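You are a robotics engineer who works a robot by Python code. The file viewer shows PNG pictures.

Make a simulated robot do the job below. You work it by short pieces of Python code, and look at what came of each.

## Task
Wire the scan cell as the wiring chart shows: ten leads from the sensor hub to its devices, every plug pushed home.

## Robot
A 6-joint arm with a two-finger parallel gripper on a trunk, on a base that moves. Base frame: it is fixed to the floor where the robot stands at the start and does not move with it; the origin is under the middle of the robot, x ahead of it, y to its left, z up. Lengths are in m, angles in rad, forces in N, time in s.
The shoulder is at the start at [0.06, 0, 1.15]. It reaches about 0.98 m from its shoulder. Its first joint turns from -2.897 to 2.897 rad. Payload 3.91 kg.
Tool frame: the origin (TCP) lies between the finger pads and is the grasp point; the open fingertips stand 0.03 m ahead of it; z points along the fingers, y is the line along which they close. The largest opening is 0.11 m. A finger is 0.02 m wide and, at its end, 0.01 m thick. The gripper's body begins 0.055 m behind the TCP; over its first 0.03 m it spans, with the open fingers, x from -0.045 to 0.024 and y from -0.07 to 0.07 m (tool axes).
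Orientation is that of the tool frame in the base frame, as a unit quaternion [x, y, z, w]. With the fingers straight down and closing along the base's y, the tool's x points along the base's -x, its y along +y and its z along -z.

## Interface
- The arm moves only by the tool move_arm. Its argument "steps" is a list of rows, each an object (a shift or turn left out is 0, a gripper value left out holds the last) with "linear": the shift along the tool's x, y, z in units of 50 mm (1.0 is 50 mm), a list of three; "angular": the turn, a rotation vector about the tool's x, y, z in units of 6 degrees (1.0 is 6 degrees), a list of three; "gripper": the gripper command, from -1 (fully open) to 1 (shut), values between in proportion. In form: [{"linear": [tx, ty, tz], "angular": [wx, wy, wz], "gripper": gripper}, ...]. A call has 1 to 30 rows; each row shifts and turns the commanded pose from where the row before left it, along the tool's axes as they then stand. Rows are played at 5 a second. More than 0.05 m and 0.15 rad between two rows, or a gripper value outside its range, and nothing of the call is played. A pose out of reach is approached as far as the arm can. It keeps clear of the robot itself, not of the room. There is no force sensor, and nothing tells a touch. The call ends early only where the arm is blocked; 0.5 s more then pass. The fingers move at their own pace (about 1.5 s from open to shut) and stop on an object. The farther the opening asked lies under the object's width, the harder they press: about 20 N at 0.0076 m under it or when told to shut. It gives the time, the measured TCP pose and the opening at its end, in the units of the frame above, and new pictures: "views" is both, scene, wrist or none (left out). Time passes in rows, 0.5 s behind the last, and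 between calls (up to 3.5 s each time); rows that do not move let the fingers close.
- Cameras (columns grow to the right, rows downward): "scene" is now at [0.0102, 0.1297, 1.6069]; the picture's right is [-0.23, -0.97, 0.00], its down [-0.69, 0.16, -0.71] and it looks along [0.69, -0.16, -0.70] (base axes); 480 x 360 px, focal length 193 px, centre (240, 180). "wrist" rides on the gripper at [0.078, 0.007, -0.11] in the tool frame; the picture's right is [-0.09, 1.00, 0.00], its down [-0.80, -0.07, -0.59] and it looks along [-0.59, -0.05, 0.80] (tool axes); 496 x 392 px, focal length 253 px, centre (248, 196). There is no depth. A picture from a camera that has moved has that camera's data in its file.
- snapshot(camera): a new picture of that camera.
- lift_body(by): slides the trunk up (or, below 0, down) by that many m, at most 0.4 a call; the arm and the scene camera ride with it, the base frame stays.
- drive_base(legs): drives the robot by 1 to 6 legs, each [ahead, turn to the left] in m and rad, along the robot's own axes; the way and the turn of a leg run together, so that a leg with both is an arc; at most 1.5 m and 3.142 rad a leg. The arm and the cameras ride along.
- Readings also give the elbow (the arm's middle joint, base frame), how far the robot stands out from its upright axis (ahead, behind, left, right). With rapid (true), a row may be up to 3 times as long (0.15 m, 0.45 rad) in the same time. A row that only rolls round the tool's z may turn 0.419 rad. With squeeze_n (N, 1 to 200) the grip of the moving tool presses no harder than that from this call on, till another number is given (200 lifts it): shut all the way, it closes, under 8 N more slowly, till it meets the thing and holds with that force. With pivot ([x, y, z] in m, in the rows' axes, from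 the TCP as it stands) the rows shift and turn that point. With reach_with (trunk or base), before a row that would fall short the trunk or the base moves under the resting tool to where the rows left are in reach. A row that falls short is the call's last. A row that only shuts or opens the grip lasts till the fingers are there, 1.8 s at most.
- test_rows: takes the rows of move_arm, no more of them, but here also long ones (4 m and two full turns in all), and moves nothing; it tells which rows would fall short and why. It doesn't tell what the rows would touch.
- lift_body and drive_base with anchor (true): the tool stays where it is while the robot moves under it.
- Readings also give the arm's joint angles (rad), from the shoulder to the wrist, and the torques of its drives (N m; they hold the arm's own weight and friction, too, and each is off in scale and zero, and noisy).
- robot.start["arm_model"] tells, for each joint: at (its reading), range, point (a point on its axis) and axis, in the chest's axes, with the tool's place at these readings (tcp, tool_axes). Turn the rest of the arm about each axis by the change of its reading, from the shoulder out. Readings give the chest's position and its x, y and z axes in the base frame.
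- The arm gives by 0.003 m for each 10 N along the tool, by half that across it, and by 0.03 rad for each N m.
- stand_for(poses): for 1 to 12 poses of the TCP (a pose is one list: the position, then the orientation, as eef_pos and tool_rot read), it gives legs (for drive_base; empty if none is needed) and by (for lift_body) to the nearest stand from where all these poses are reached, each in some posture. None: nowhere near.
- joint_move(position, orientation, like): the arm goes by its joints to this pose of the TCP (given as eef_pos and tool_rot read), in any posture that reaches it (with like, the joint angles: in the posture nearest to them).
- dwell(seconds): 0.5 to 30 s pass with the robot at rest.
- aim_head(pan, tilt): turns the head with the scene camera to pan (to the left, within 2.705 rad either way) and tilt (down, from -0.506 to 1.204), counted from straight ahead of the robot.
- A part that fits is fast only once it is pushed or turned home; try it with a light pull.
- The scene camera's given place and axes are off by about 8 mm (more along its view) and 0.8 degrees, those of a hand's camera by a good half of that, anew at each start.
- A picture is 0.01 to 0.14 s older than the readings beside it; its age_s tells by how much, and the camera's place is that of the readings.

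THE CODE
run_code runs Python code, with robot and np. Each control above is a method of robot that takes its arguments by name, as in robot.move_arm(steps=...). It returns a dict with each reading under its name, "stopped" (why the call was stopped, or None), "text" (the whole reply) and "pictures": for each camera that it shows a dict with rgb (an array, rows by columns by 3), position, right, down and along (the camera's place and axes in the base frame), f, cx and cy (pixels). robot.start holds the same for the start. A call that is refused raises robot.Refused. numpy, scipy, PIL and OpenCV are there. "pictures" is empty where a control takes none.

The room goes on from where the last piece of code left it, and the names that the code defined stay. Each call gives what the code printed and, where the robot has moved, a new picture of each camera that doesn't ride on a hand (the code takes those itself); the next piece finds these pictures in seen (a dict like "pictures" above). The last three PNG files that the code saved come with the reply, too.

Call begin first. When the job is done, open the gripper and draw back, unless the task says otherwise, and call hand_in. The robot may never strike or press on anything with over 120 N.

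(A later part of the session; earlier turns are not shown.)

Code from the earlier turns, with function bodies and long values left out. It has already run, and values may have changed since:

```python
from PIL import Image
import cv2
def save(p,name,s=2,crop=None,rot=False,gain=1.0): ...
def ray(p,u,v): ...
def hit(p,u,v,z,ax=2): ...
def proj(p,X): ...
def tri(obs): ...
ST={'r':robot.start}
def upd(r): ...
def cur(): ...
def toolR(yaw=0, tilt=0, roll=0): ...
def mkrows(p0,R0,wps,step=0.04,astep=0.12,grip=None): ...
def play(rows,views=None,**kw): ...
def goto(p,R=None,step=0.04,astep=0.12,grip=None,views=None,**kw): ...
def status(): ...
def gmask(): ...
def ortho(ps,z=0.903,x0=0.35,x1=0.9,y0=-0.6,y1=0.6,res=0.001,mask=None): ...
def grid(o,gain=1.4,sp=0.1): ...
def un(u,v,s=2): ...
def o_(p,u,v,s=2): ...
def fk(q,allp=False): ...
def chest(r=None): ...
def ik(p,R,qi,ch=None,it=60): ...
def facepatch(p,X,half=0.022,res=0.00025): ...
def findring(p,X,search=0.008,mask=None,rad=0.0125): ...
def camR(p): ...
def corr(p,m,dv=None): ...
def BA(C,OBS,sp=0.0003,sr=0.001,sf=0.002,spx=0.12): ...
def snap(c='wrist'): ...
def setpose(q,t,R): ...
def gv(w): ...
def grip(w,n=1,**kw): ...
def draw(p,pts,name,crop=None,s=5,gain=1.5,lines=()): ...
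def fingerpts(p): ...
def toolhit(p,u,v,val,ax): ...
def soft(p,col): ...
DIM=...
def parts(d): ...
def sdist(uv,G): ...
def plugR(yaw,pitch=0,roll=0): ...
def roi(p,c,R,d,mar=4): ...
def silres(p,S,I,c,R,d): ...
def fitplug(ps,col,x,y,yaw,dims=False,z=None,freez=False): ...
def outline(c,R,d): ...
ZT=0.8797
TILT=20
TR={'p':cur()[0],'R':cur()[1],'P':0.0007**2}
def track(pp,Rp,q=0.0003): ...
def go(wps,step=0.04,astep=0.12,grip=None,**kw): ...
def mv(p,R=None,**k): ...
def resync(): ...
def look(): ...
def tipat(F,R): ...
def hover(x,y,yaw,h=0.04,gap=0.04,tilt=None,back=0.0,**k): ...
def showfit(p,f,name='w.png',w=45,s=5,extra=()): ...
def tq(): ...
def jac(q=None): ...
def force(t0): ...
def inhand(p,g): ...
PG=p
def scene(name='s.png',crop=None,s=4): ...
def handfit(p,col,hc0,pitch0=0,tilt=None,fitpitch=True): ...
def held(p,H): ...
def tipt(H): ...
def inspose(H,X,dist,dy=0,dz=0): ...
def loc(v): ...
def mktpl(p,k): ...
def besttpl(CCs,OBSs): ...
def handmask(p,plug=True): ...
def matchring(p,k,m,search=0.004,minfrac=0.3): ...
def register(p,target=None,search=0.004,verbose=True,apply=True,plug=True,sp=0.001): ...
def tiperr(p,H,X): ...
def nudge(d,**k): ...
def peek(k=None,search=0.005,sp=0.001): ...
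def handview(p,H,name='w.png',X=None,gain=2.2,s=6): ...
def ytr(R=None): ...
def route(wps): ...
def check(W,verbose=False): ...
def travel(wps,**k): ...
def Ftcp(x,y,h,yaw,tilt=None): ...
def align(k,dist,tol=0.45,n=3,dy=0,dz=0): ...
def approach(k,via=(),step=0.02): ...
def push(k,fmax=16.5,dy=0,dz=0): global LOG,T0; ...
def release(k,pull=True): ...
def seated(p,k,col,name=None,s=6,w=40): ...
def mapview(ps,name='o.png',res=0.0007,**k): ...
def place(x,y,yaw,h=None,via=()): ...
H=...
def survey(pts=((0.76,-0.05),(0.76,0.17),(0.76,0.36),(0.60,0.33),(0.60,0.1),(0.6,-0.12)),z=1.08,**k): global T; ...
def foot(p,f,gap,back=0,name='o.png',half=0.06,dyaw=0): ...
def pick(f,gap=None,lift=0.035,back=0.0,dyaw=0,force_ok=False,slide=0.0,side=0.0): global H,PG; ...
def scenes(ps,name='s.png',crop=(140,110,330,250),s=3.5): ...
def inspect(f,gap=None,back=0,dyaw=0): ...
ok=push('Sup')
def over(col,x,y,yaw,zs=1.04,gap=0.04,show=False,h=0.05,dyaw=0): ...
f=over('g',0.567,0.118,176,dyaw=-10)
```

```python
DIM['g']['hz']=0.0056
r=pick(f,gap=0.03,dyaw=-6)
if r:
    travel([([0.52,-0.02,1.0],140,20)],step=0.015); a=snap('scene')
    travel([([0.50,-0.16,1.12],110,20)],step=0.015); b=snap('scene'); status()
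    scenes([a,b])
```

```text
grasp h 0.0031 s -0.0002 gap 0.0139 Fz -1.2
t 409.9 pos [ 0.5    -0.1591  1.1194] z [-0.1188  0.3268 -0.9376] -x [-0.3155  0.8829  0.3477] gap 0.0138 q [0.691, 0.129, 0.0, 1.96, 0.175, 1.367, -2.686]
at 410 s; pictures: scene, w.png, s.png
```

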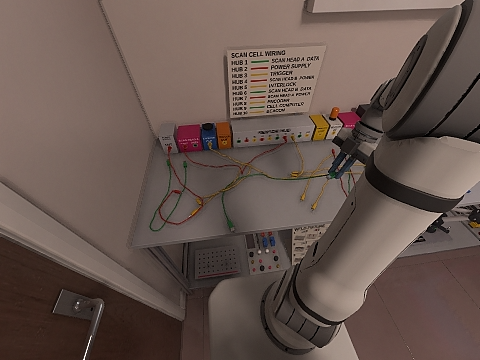

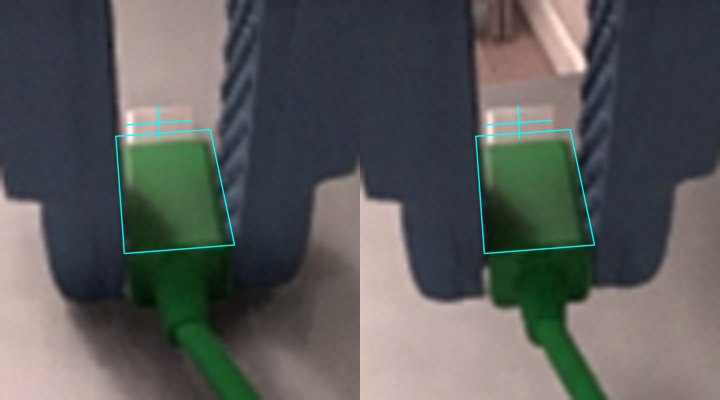

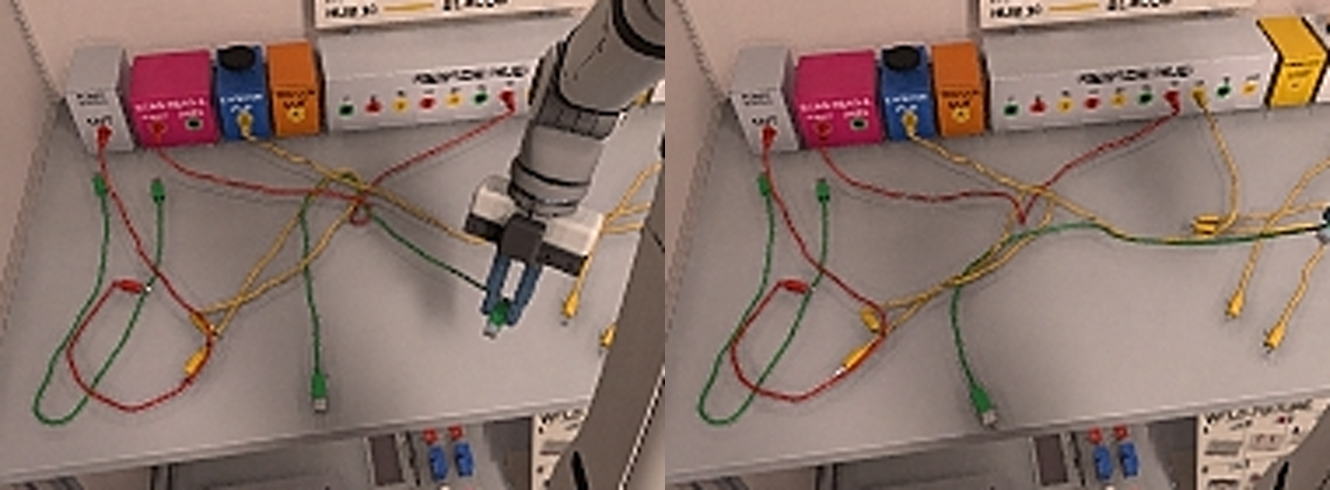

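```python
travel([([0.56,-0.10,1.14],70,20)],step=0.015)
p=look(); save(p,'w.png',2.6,rot=True,crop=(0,0,496,250),gain=1.5)
```

```text
at 412 s; pictures: scene, w.png
```

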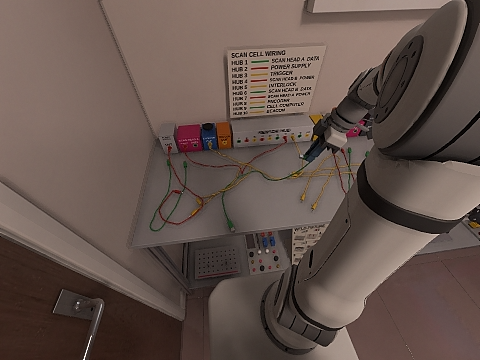

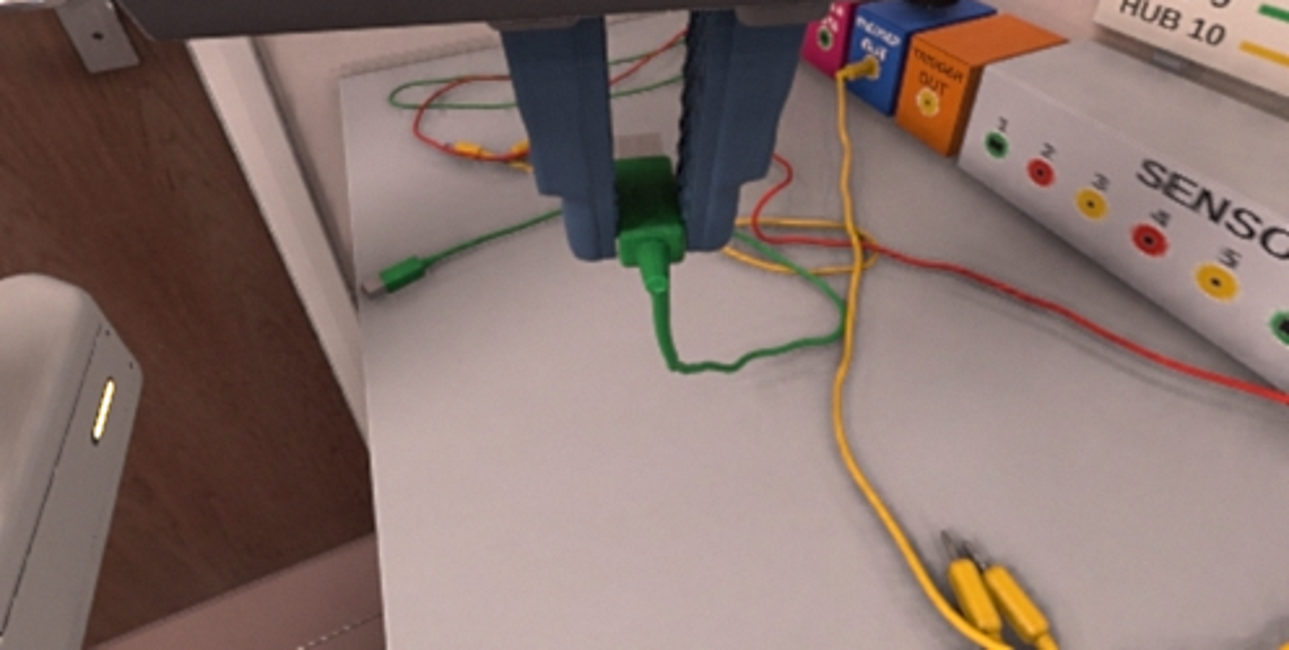

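```python
travel([([0.60,-0.12,1.32],30,20)],step=0.015); a=snap('scene')
travel([([0.62,-0.14,1.47],0,30)],step=0.012); b=snap('scene'); status()
scenes([a,b],crop=(150,90,310,250),s=4)
```

```text
t 418.7 pos [ 0.6182 -0.1385  1.47  ] z [ 0.5019 -0.0005 -0.8649] -x [ 0.8649 -0.0019  0.5019] gap 0.0139 q [0.527, 0.014, 0.0, 1.162, 0.264, 1.506, -0.497]
at 419 s; pictures: scene, s.png
```

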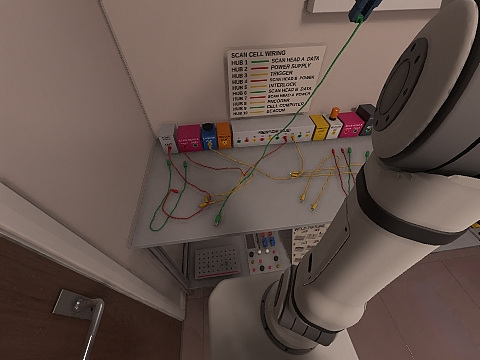

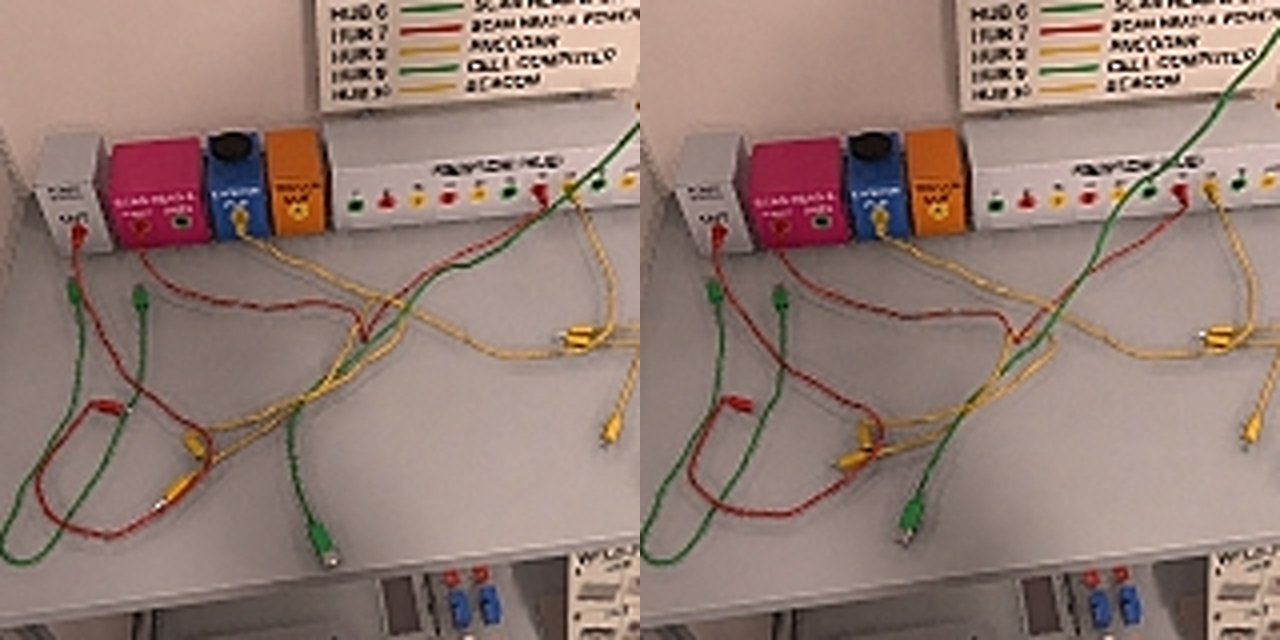

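```python
travel([([0.60,-0.42,1.33],-50,35)],step=0.012); a=snap('scene')
travel([([0.60,-0.52,1.35],-60,45)],step=0.01); b=snap('scene'); status()
scenes([a,b],crop=(150,90,310,250),s=4)
```

```text
t 427.9 pos [ 0.5995 -0.5198  1.3505] z [ 0.3479 -0.6122 -0.71  ] -x [ 0.3591 -0.6126  0.7041] gap 0.0139 q [0.918, 0.4, 0.0, 1.079, -0.11, 0.887, 0.145]
at 428 s; pictures: scene, s.png
```

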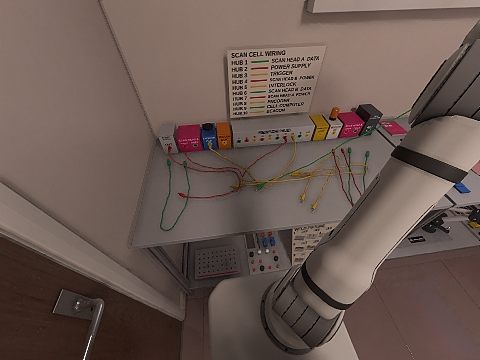

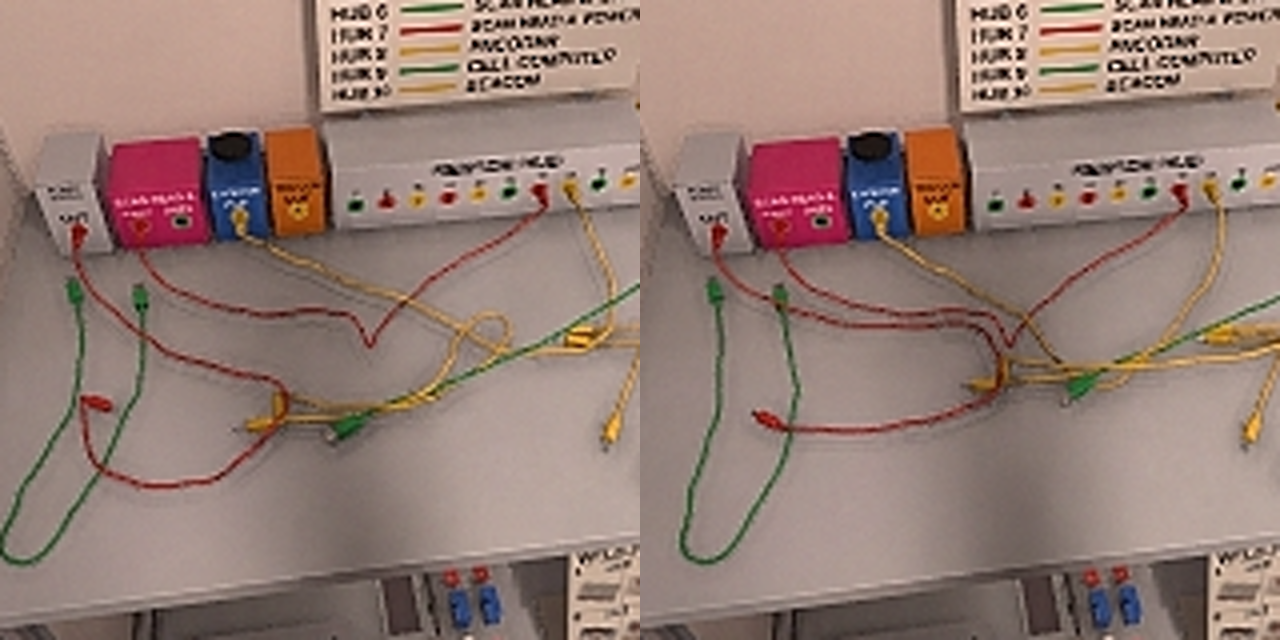

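```python
save(b,'s.png',9,crop=(215,135,375,215),gain=1.5)
travel([([0.60,-0.47,1.36],10,20),([0.60,-0.46,1.37],70,10)],step=0.012)
p=look(); save(p,'w.png',2.6,rot=True,crop=(0,0,496,250),gain=1.5)
```

```text
Traceback (most recent call last):
  File "code71", line 3, in <module>
    travel([([0.60,-0.47,1.36],10,20),([0.60,-0.46,1.37],70,10)],step=0.012)
    ~~~~~~^^^^^^^^^^^^^^^^^^^^^^^^^^^^^^^^^^^^^^^^^^^^^^^^^^^^^^^^^^^^^^^^^^
  File "code34", line 29, in travel
    if c: raise RuntimeError(c)
          ^^^^^^^^^^^^^^^^^^^^^
RuntimeError: unreachable at [ 0.5999 -0.48    1.3581] q [ 1.01  0.81  0.    0.21  0.36  1.84 -0.81]
at 428 s; pictures: s.png
```

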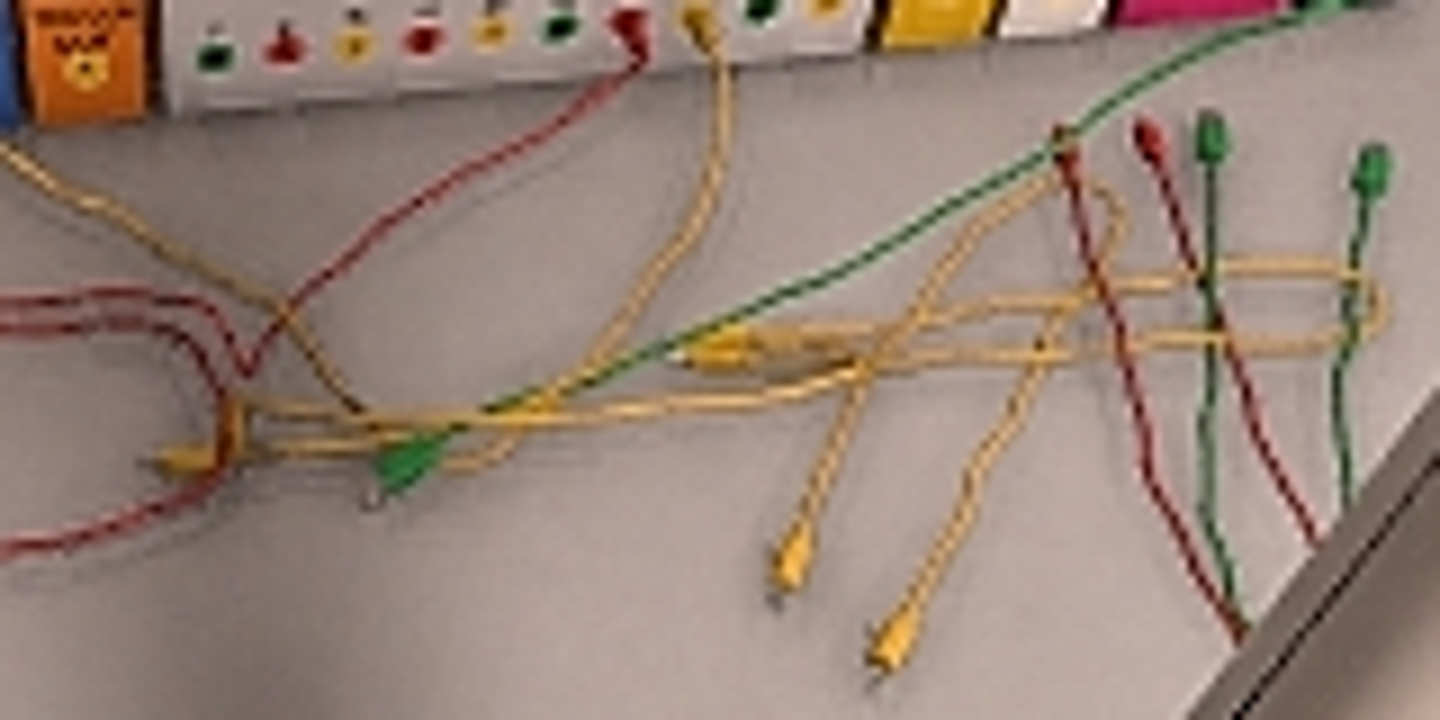

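```python
travel([([0.63,-0.30,1.50],-30,45),([0.66,-0.10,1.575],0,50)],step=0.012); a=snap('scene')
upd(robot.lift_body(by=0.06)); b=snap('scene'); upd(robot.lift_body(by=0.045)); upd(robot.dwell(seconds=1)); c=snap('scene'); resync(); status()
scenes([a,b,c],crop=(200,130,320,240),s=4)
```

```text
t 441.2 pos [ 0.6609 -0.1009  1.6808] z [ 0.7638 -0.0027 -0.6455] -x [ 0.6455 -0.001   0.7638] gap 0.0138 q [0.445, 0.047, 0.0, 0.929, 0.354, 1.365, -0.386]
at 441 s; pictures: scene, s.png
```

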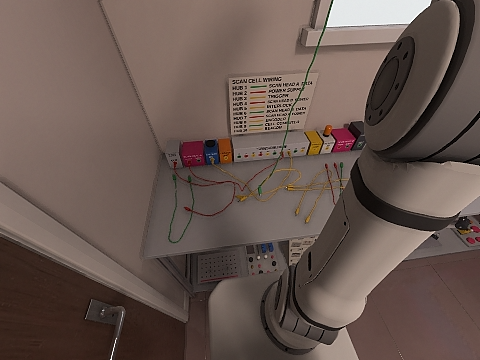

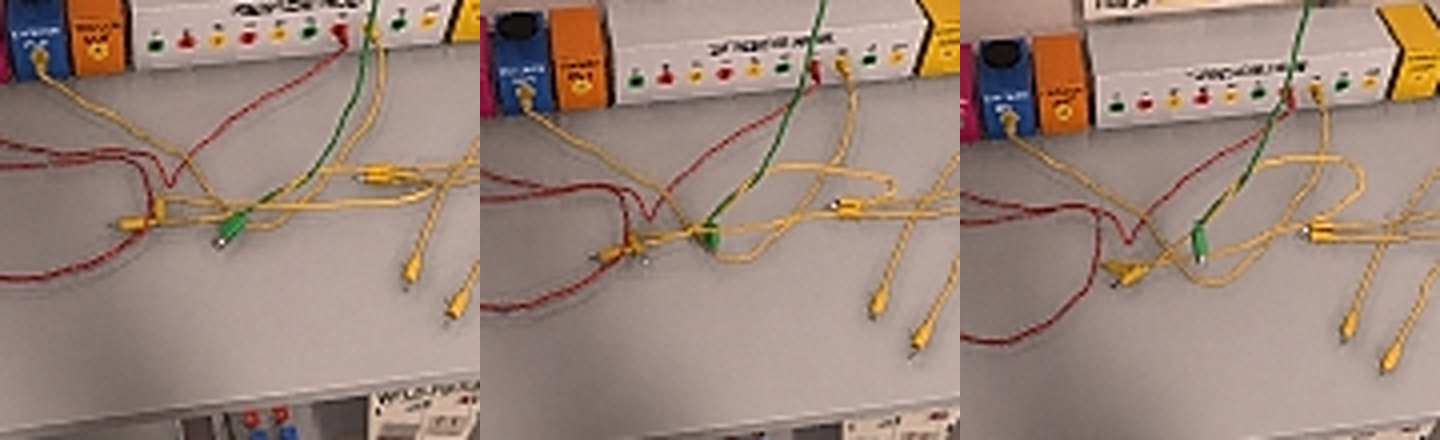

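```python
travel([([0.66,-0.05,1.75],0,68)],step=0.01); upd(robot.dwell(seconds=1)); a=snap('scene')
travel([([0.64,0.08,1.76],0,68)],step=0.01); upd(robot.dwell(seconds=1)); b=snap('scene'); status()
scenes([a,b],crop=(200,130,320,240),s=6)
```

```text
t 452.4 pos [0.6395 0.0801 1.7592] z [ 0.9287  0.0017 -0.3707] -x [ 0.3708 -0.0011  0.9287] gap 0.0138 q [-0.129, -0.131, 0.0, 1.033, -0.117, 1.052, 0.099]
at 452 s; pictures: scene, s.png
```

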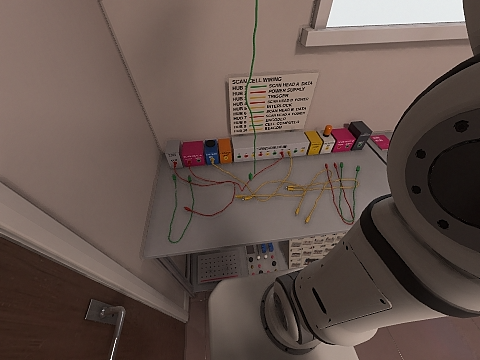

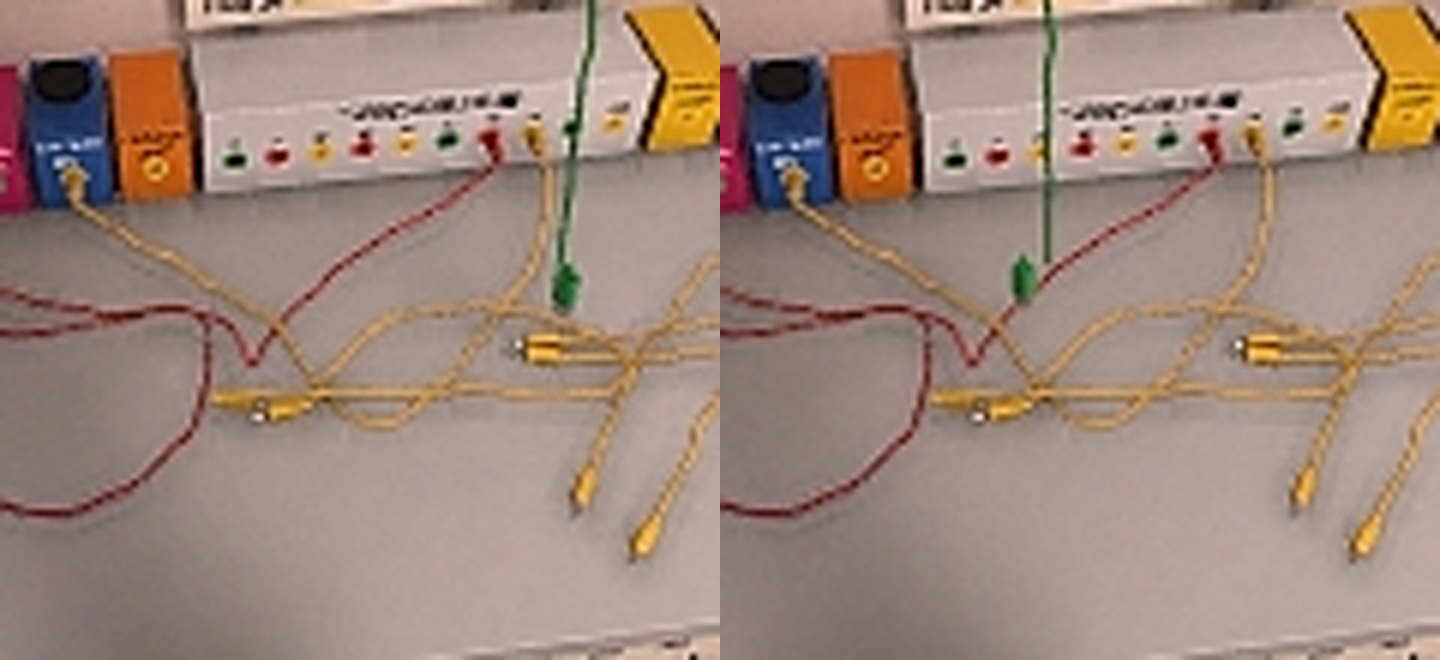

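```python
travel([([0.69,0.25,1.73],0,68)],step=0.01); upd(robot.dwell(seconds=3))
upd(robot.lift_body(by=-0.105)); resync(); a=snap('scene')
travel([([0.68,0.25,1.45],0,40)],step=0.015); b=snap('scene')
travel([([0.78,0.16,1.2],0,20)],step=0.015); c=snap('scene')
scenes([a,b,c],crop=(140,120,270,250),s=3.6)
p=approach('H1',via=[([0.84,0.09,1.06],-2,20)])
```

```text
aligned H1 [-13.4468  -0.7014   0.1451]
at 477 s; pictures: scene, s.png, w.png
```

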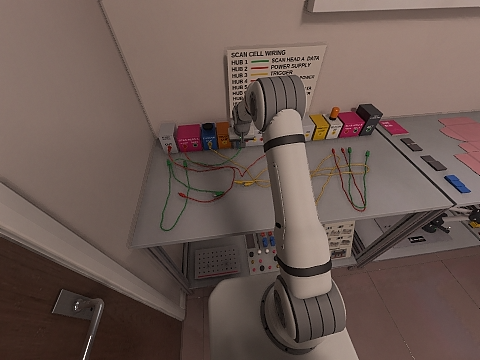

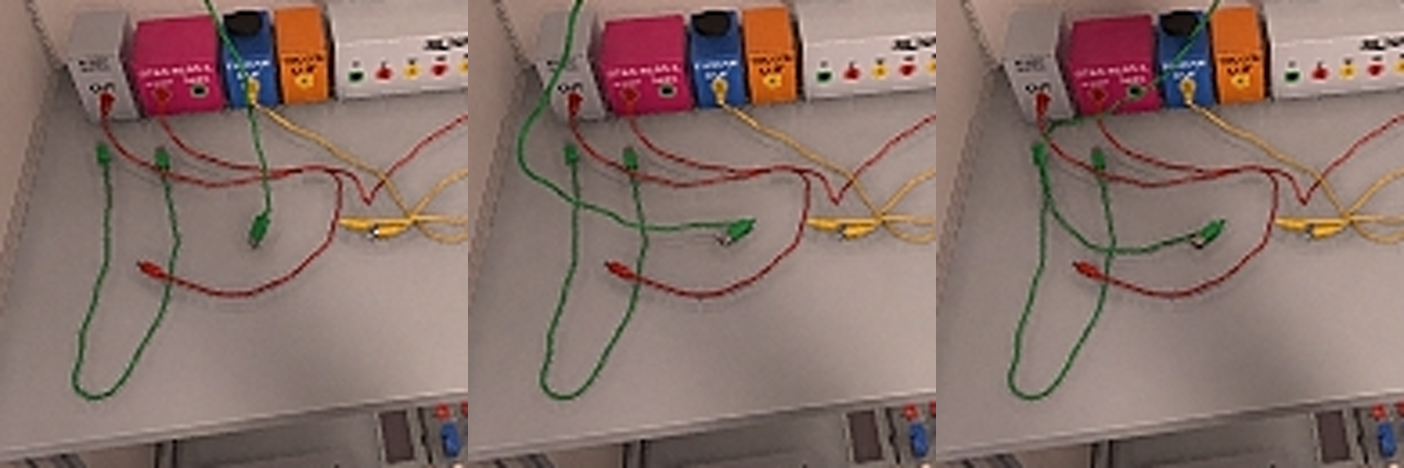

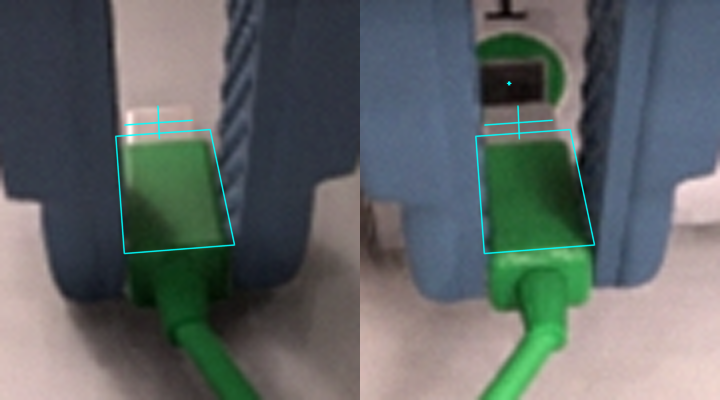

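```python
ok=push('H1'); print(ok)
if ok:
    release('H1'); survey(pts=((0.76,-0.08),(0.76,0.15),(0.76,0.36),(0.60,0.36),(0.60,0.15),(0.6,-0.08)),y0=-0.3)
```

```text
aligned H1 [-5.3316  0.0969 -0.2917]
-1.6/-2N 0.3/-0N 1.8/1N 3.5/1N 5.3/1N 6.4/4N 7.2/7N 8.0/8N 10.4/6N 12.2/8N 12.7/13N 12.8/13N 12.8/16N 13.8/15N 14.9/16N lat [ 0.2838 -0.2492] F [16.1567 -1.0312  2.8037]
True
pull -3.4 N, moved 0.1 mm
at 501 s; pictures: scene, w.png, w2.png, o.png
```

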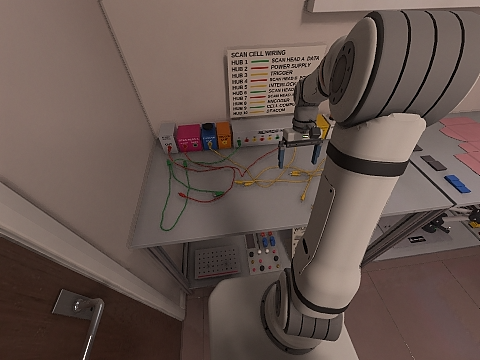

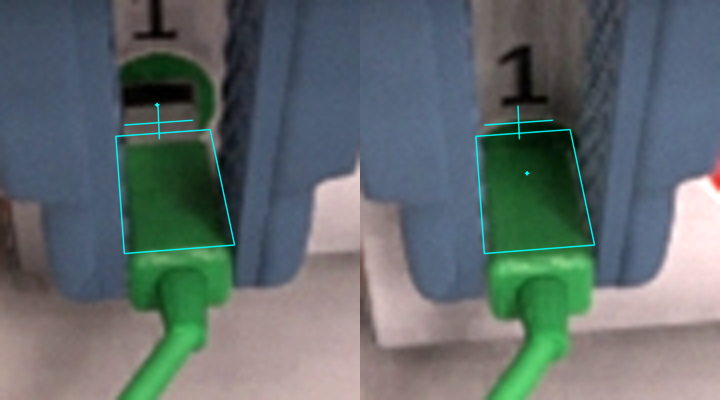

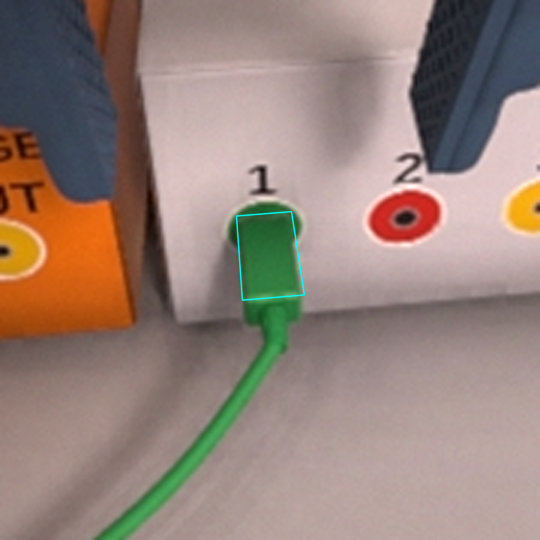

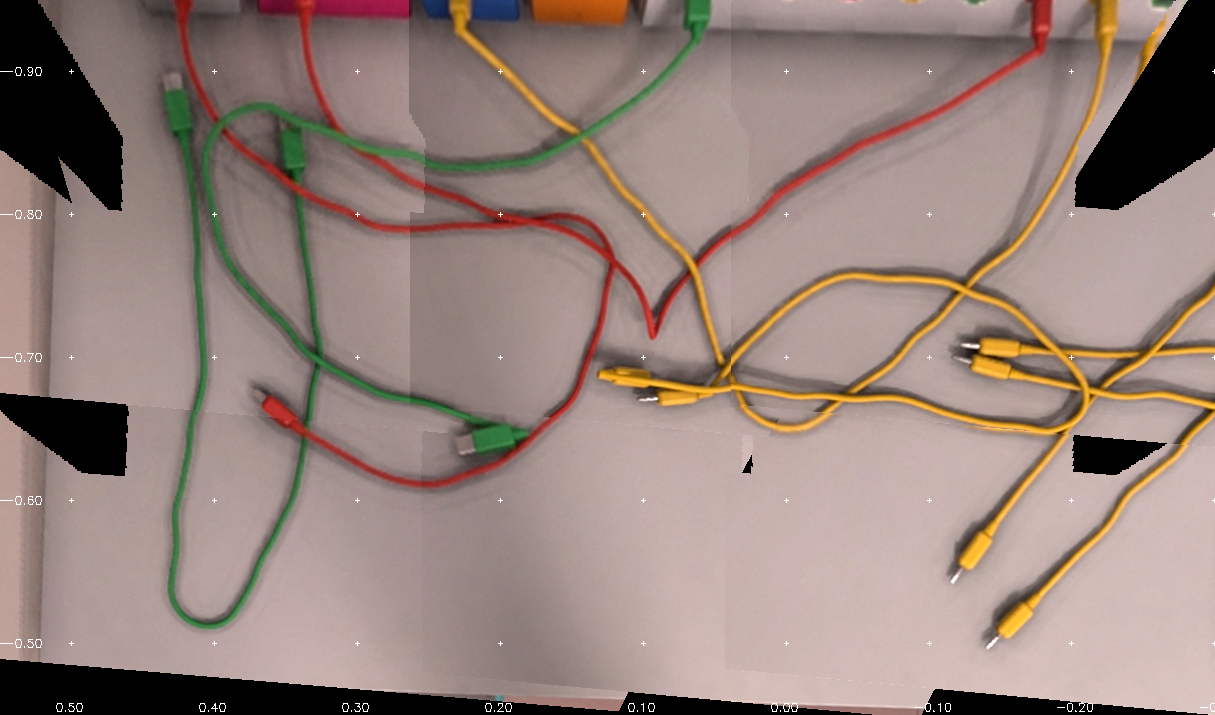

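```python
travel([([0.68,0.10,0.99],0,-15)],grip=0.11);a=look()
travel([([0.66,0.21,0.99],0,-15)]);b=look()
mapview([a,b],res=0.00025,x0=0.58,x1=0.75,y0=0.0,y1=0.29)
```

```text
at 504 s; pictures: scene, o.png
```

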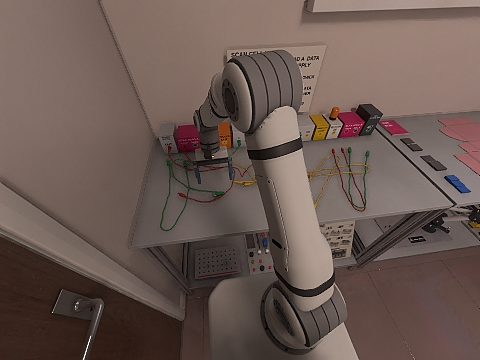

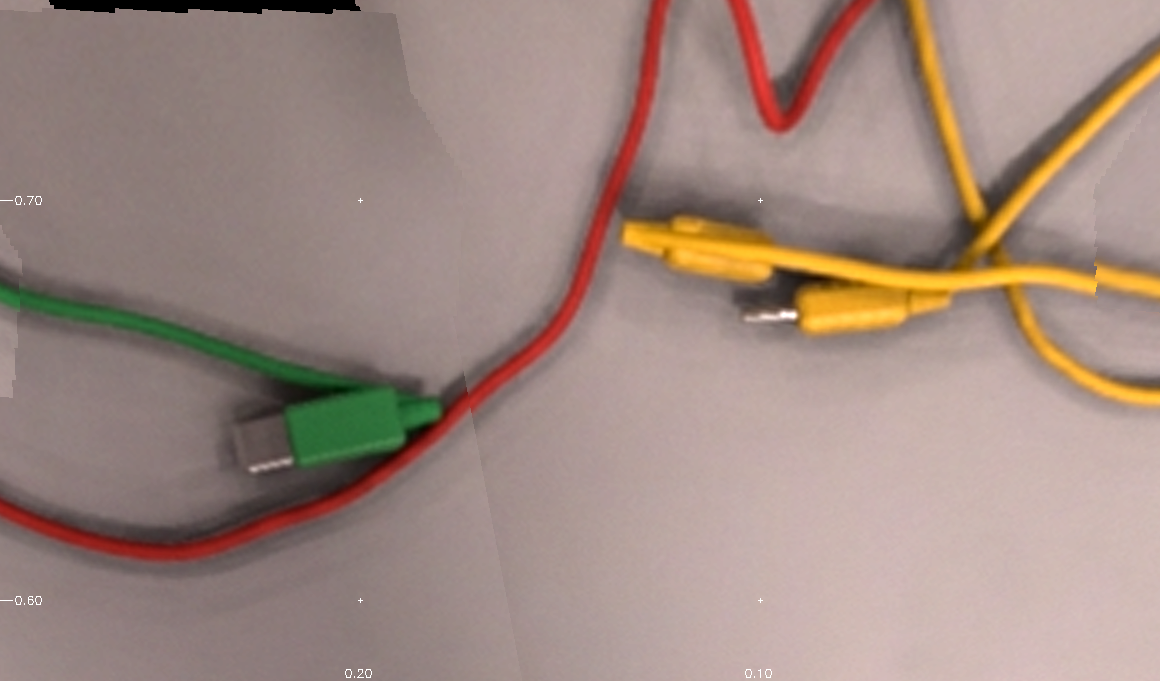

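```python
def hovercable(x,y,yaw,h=0.05,gap=0.03,zs=1.03):
    y0,t0,_=ytr();p0=TR['p'];tg=Ftcp(x,y,h,yaw,0);w=[]
    if np.linalg.norm((tg-p0)[:2])>0.04 or abs(y0-yaw)>25:
        if p0[2]<zs-0.01: w.append(([min(p0[0],0.86),p0[1],zs],y0,t0))
        w.append(([tg[0],tg[1],zs],yaw,0))
    travel(w+[(tg,yaw,0)],grip=gap)
    p=look();foot(p,dict(c=np.array([x,y,ZT]),yaw=yaw),gap-0.008,half=0.05);return p
def grabcable(x,y,yaw,gap=0.022,h=0.0):
    R=toolR(yaw,0)
    mv(Ftcp(x,y,0.02,yaw,0),R,step=0.015,grip=gap);look();t0=tq()
    mv(Ftcp(x,y,0.005+h,yaw,0),R,step=0.006);look();F=force(t0)
    if F[2]>-5: mv(Ftcp(x,y,h,yaw,0),R,step=0.003);F=force(t0)
    if F[2]<-5.5: print('blocked',F);mv(TR['p']+[0,0,0.025],step=0.01);resync();return False
    upd(robot.move_arm(steps=[{'gripper':1}]+[{}]*2));g=ST['r']['finger_gap'];print('cable gap',g,'Fz %.1f'%F[2])
    return g>0.001
p=hovercable(0.664,-0.095,-105)
```

```text
at 508 s; pictures: scene, o.png
```

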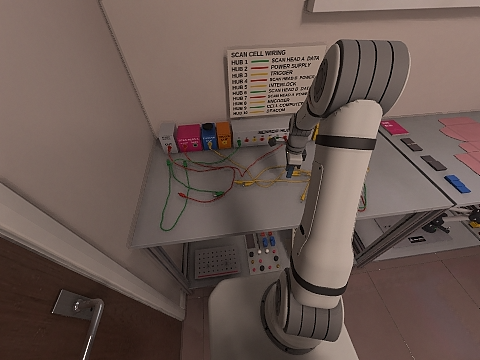

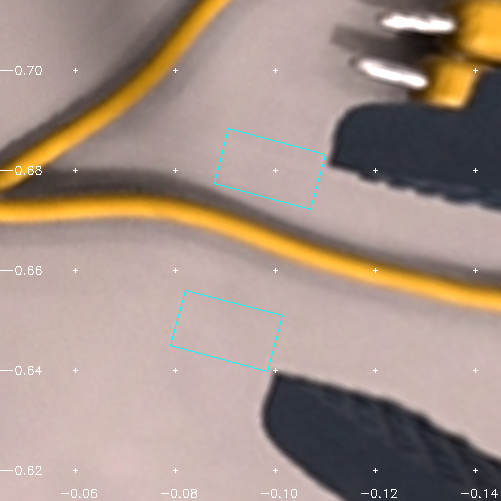

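```python
ok=grabcable(0.666,-0.095,-108)
if ok:
    travel([(Ftcp(0.665,-0.06,0.12,-100,0),-100,0),(Ftcp(0.64,0.02,0.29,-90,0),-90,0),(Ftcp(0.55,0.10,0.29,-90,0),-90,0)],step=0.015); a=snap('scene')
    travel([(Ftcp(0.54,0.0,0.17,-90,0),-90,0),(Ftcp(0.575,-0.13,0.04,-90,0),-90,0)],step=0.012); b=snap('scene')
    scenes([a,b],crop=(170,120,330,250),s=4)
```

```text
cable gap 0.0041 Fz 2.1
at 526 s; pictures: scene, s.png
```

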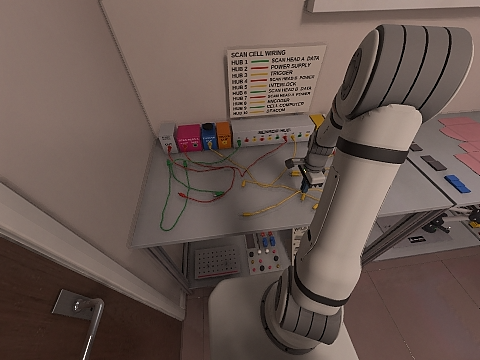

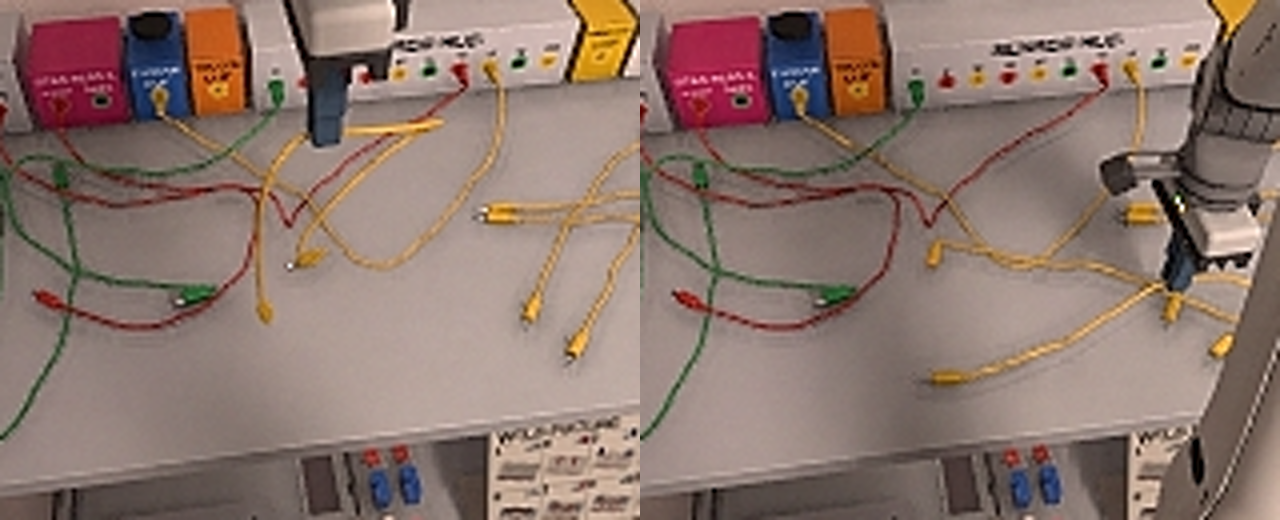

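```python
mv(Ftcp(0.59,-0.11,0.02,-90,0),step=0.012); grip(0.03,n=2); mv(TR['p']+[0,0,0.08],step=0.02)
survey(pts=((0.6,0.05),(0.72,0.05)),z=1.05,x0=0.45,x1=0.85,y0=-0.25,y1=0.3,res=0.0006)
```

```text
at 535 s; pictures: scene, o.png
```

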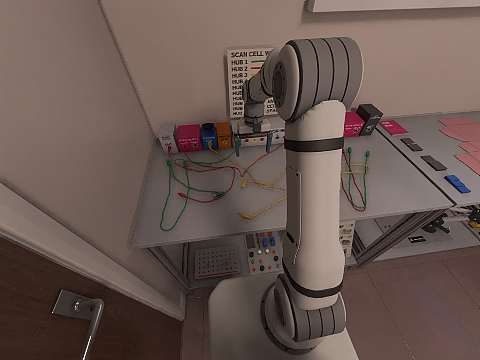

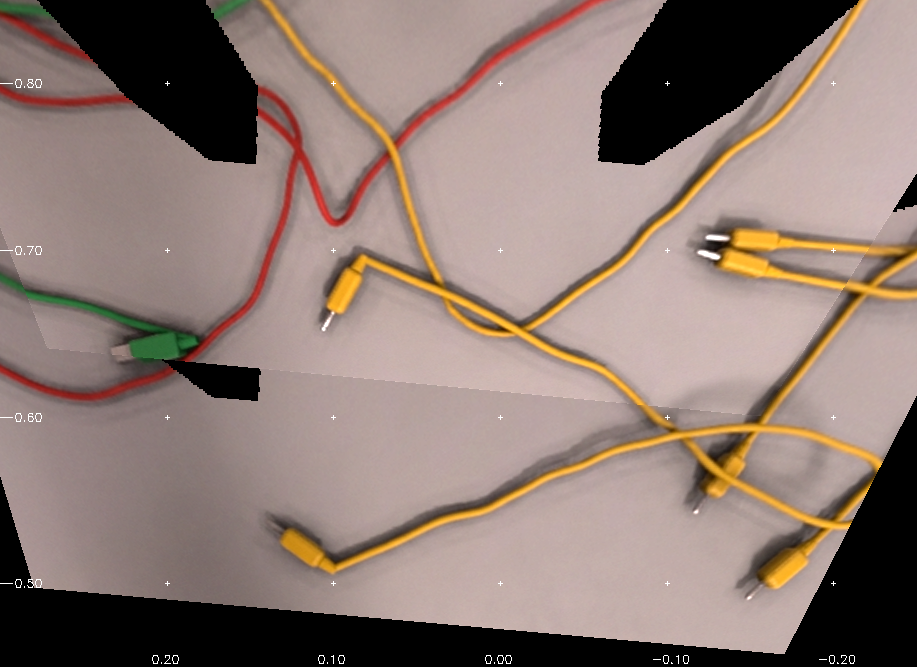

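```python
f=over('y',0.522,0.12,50); inspect(f)
r=pick(f) if f['rms']<0.16 else None
if r:
    Image.open('w.png').save('w0.png')
    p=approach('H3',via=[([0.56,0.10,1.08],30,20),([0.80,0.0,1.10],-2,20)])
```

```text
Traceback (most recent call last):
  File "code80", line 2, in <module>
    f=over('y',0.522,0.12,50); inspect(f)
  File "code66", line 7, in over
    travel(w+[(tg,gy,TILT)],grip=gap)
    ~~~~~~^^^^^^^^^^^^^^^^^^^^^^^^^^^
  File "code34", line 29, in travel
    if c: raise RuntimeError(c)
          ^^^^^^^^^^^^^^^^^^^^^
RuntimeError: unreachable at [0.5152 0.1119 0.9859] q [-0.04  0.    0.    2.56  0.68  0.42 -1.45]
at 535 s; pictures: none, as the robot has not moved
```

```python
travel([([0.62,0.1,1.16],20,10)]); upd(robot.lift_body(by=-0.1)); resync()
f=over('y',0.522,0.12,50); inspect(f)
r=pick(f) if f['rms']<0.16 else None
if r:
    Image.open('w.png').save('w0.png')
    travel([([0.60,0.10,1.02],30,20)],step=0.02); upd(robot.lift_body(by=0.1)); resync()
    p=approach('H3',via=[([0.80,0.0,1.10],-2,20)])
```

```text
fit [0.5215 0.1164 0.8857] yaw 54.2 rms 0.08 q [-0.045, -0.166, 0.0, 2.47, 0.438, 0.646, -1.169]
grasp h 0.0034 s 0.0005 gap 0.0109 Fz -1.4
aligned H3 [-13.2935   0.103    0.645 ]
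at 555 s; pictures: scene, o.png, w0.png, w.png
```

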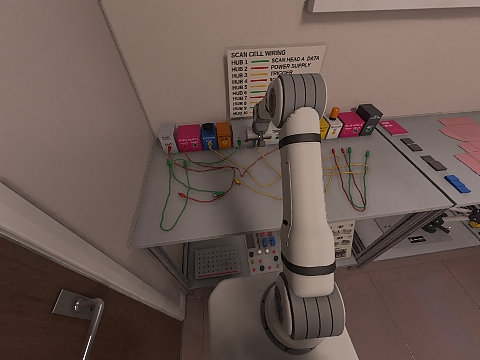

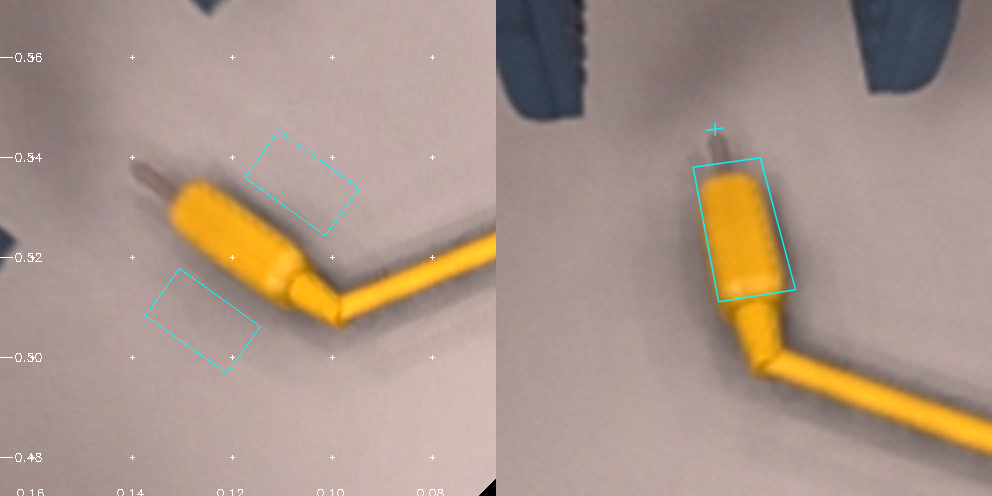

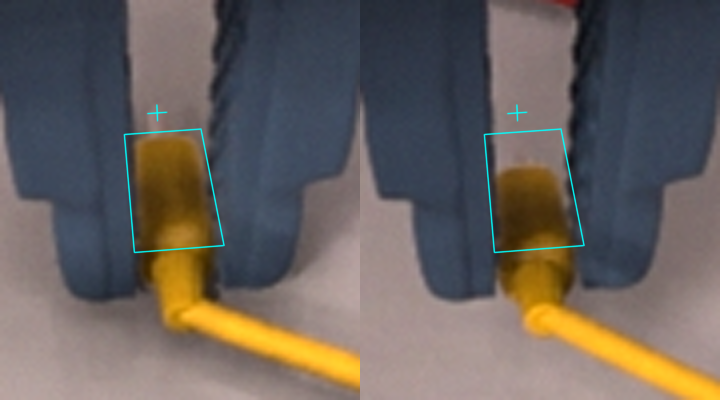

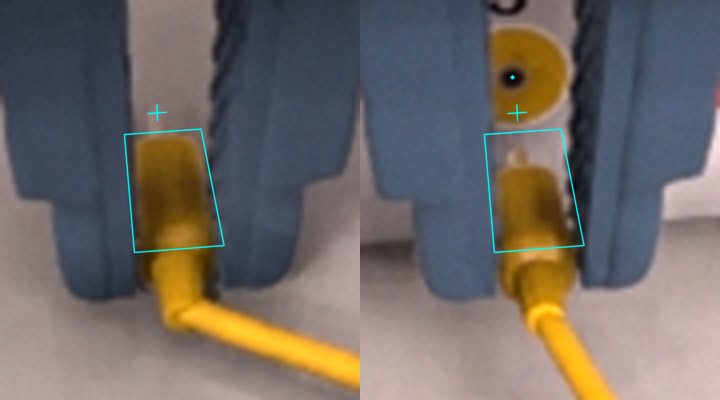

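```python
mv(TR['p']+[-0.025,0.0,0.0],step=0.01)
place(0.865,0.015,0,h=0.009)
f=over('y',0.865,0.015,0); inspect(f)
```

```text
fit [0.867  0.0145 0.8857] yaw 0.4 rms 0.06 q [0.045, 0.67, 0.0, 1.6, 0.04, 0.524, -0.098]
at 561 s; pictures: scene, o.png
```

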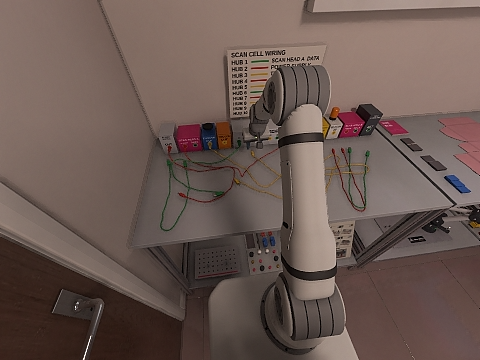

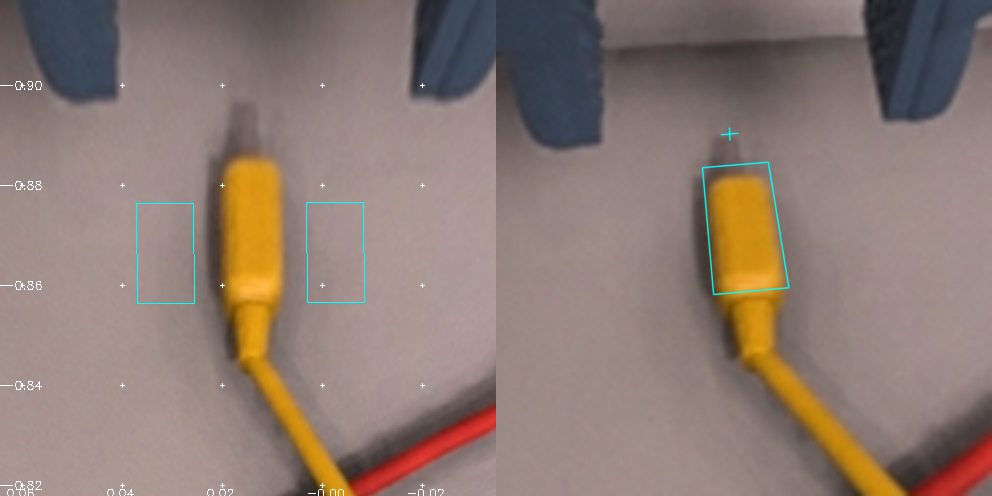

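```python
def frontedge(p,H):
    g=held(p,H);S=soft(p,H['col']);s=np.arange(0,0.03,0.0002)
    P=np.array([g['c']+g['R'].apply(np.c_[s,np.full_like(s,y),np.full_like(s,H['d']['H']/2)]) for y in(-0.002,0,0.002)])
    uv=proj(p,P).astype(np.float32);v=cv2.remap(S,uv[...,0]-.5,uv[...,1]-.5,cv2.INTER_LINEAR).mean(0)
    k=np.where(v>0.5*min(1,v.max()))[0]; return s[k.max()]*1000
def pick2(f,**k):
    r=pick(f,lift=0,**k)
    if not r: return False
    play([{}]*2); a=frontedge(PG,H)
    mv(TR['p']+[0,0,0.008],step=0.004);mv(TR['p']+[0,0,0.027],step=0.012);p=look();b=frontedge(p,H)
    print('front edge %.1f -> %.1f'%(a,b))
    Image.fromarray(np.hstack([handview(q,H,None,s=4,gain=1.8) for q in(PG,p)])).save('w.png')
    return abs(a-b)<1.0
if pick2(f): p=approach('H3')
```

```text
grasp h 0.0029 s -0.0003 gap 0.0109 Fz -2.1
front edge 11.4 -> 11.0
aligned H3 [-14.9794   0.1152  -0.1352]
at 570 s; pictures: scene, w.png
```

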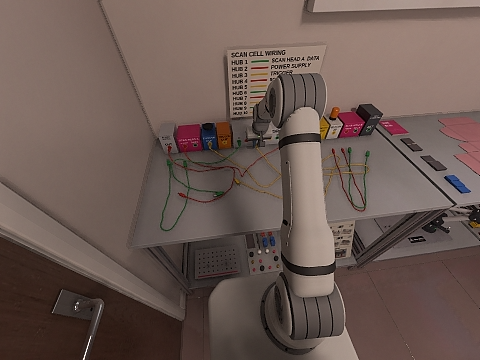

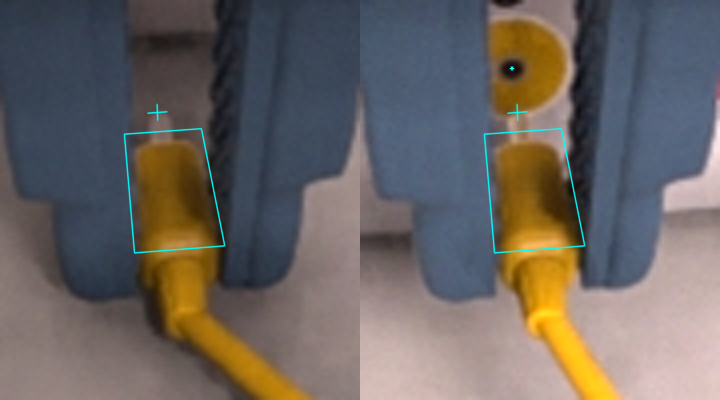

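```python
ok=push('H3'); print(ok)
if ok:
    release('H3'); survey(pts=((0.76,0.0),(0.64,0.0),(0.68,0.2)),y0=-0.3,y1=0.4)
```

```text
aligned H3 [-4.3143  0.0281  0.0506]
-0.6/-1N 1.6/-0N 3.2/-2N 4.4/1N 5.6/3N 8.2/2N 8.8/4N 9.6/7N 10.8/10N 13.9/6N 14.6/9N 14.8/13N 14.8/15N 16.2/15N 17.2/15N lat [ 0.0143 -0.547 ] F [15.1376 -0.4734  4.4095]
True
pull -3.7 N, moved 0.1 mm
at 589 s; pictures: scene, w.png, w2.png, o.png
```

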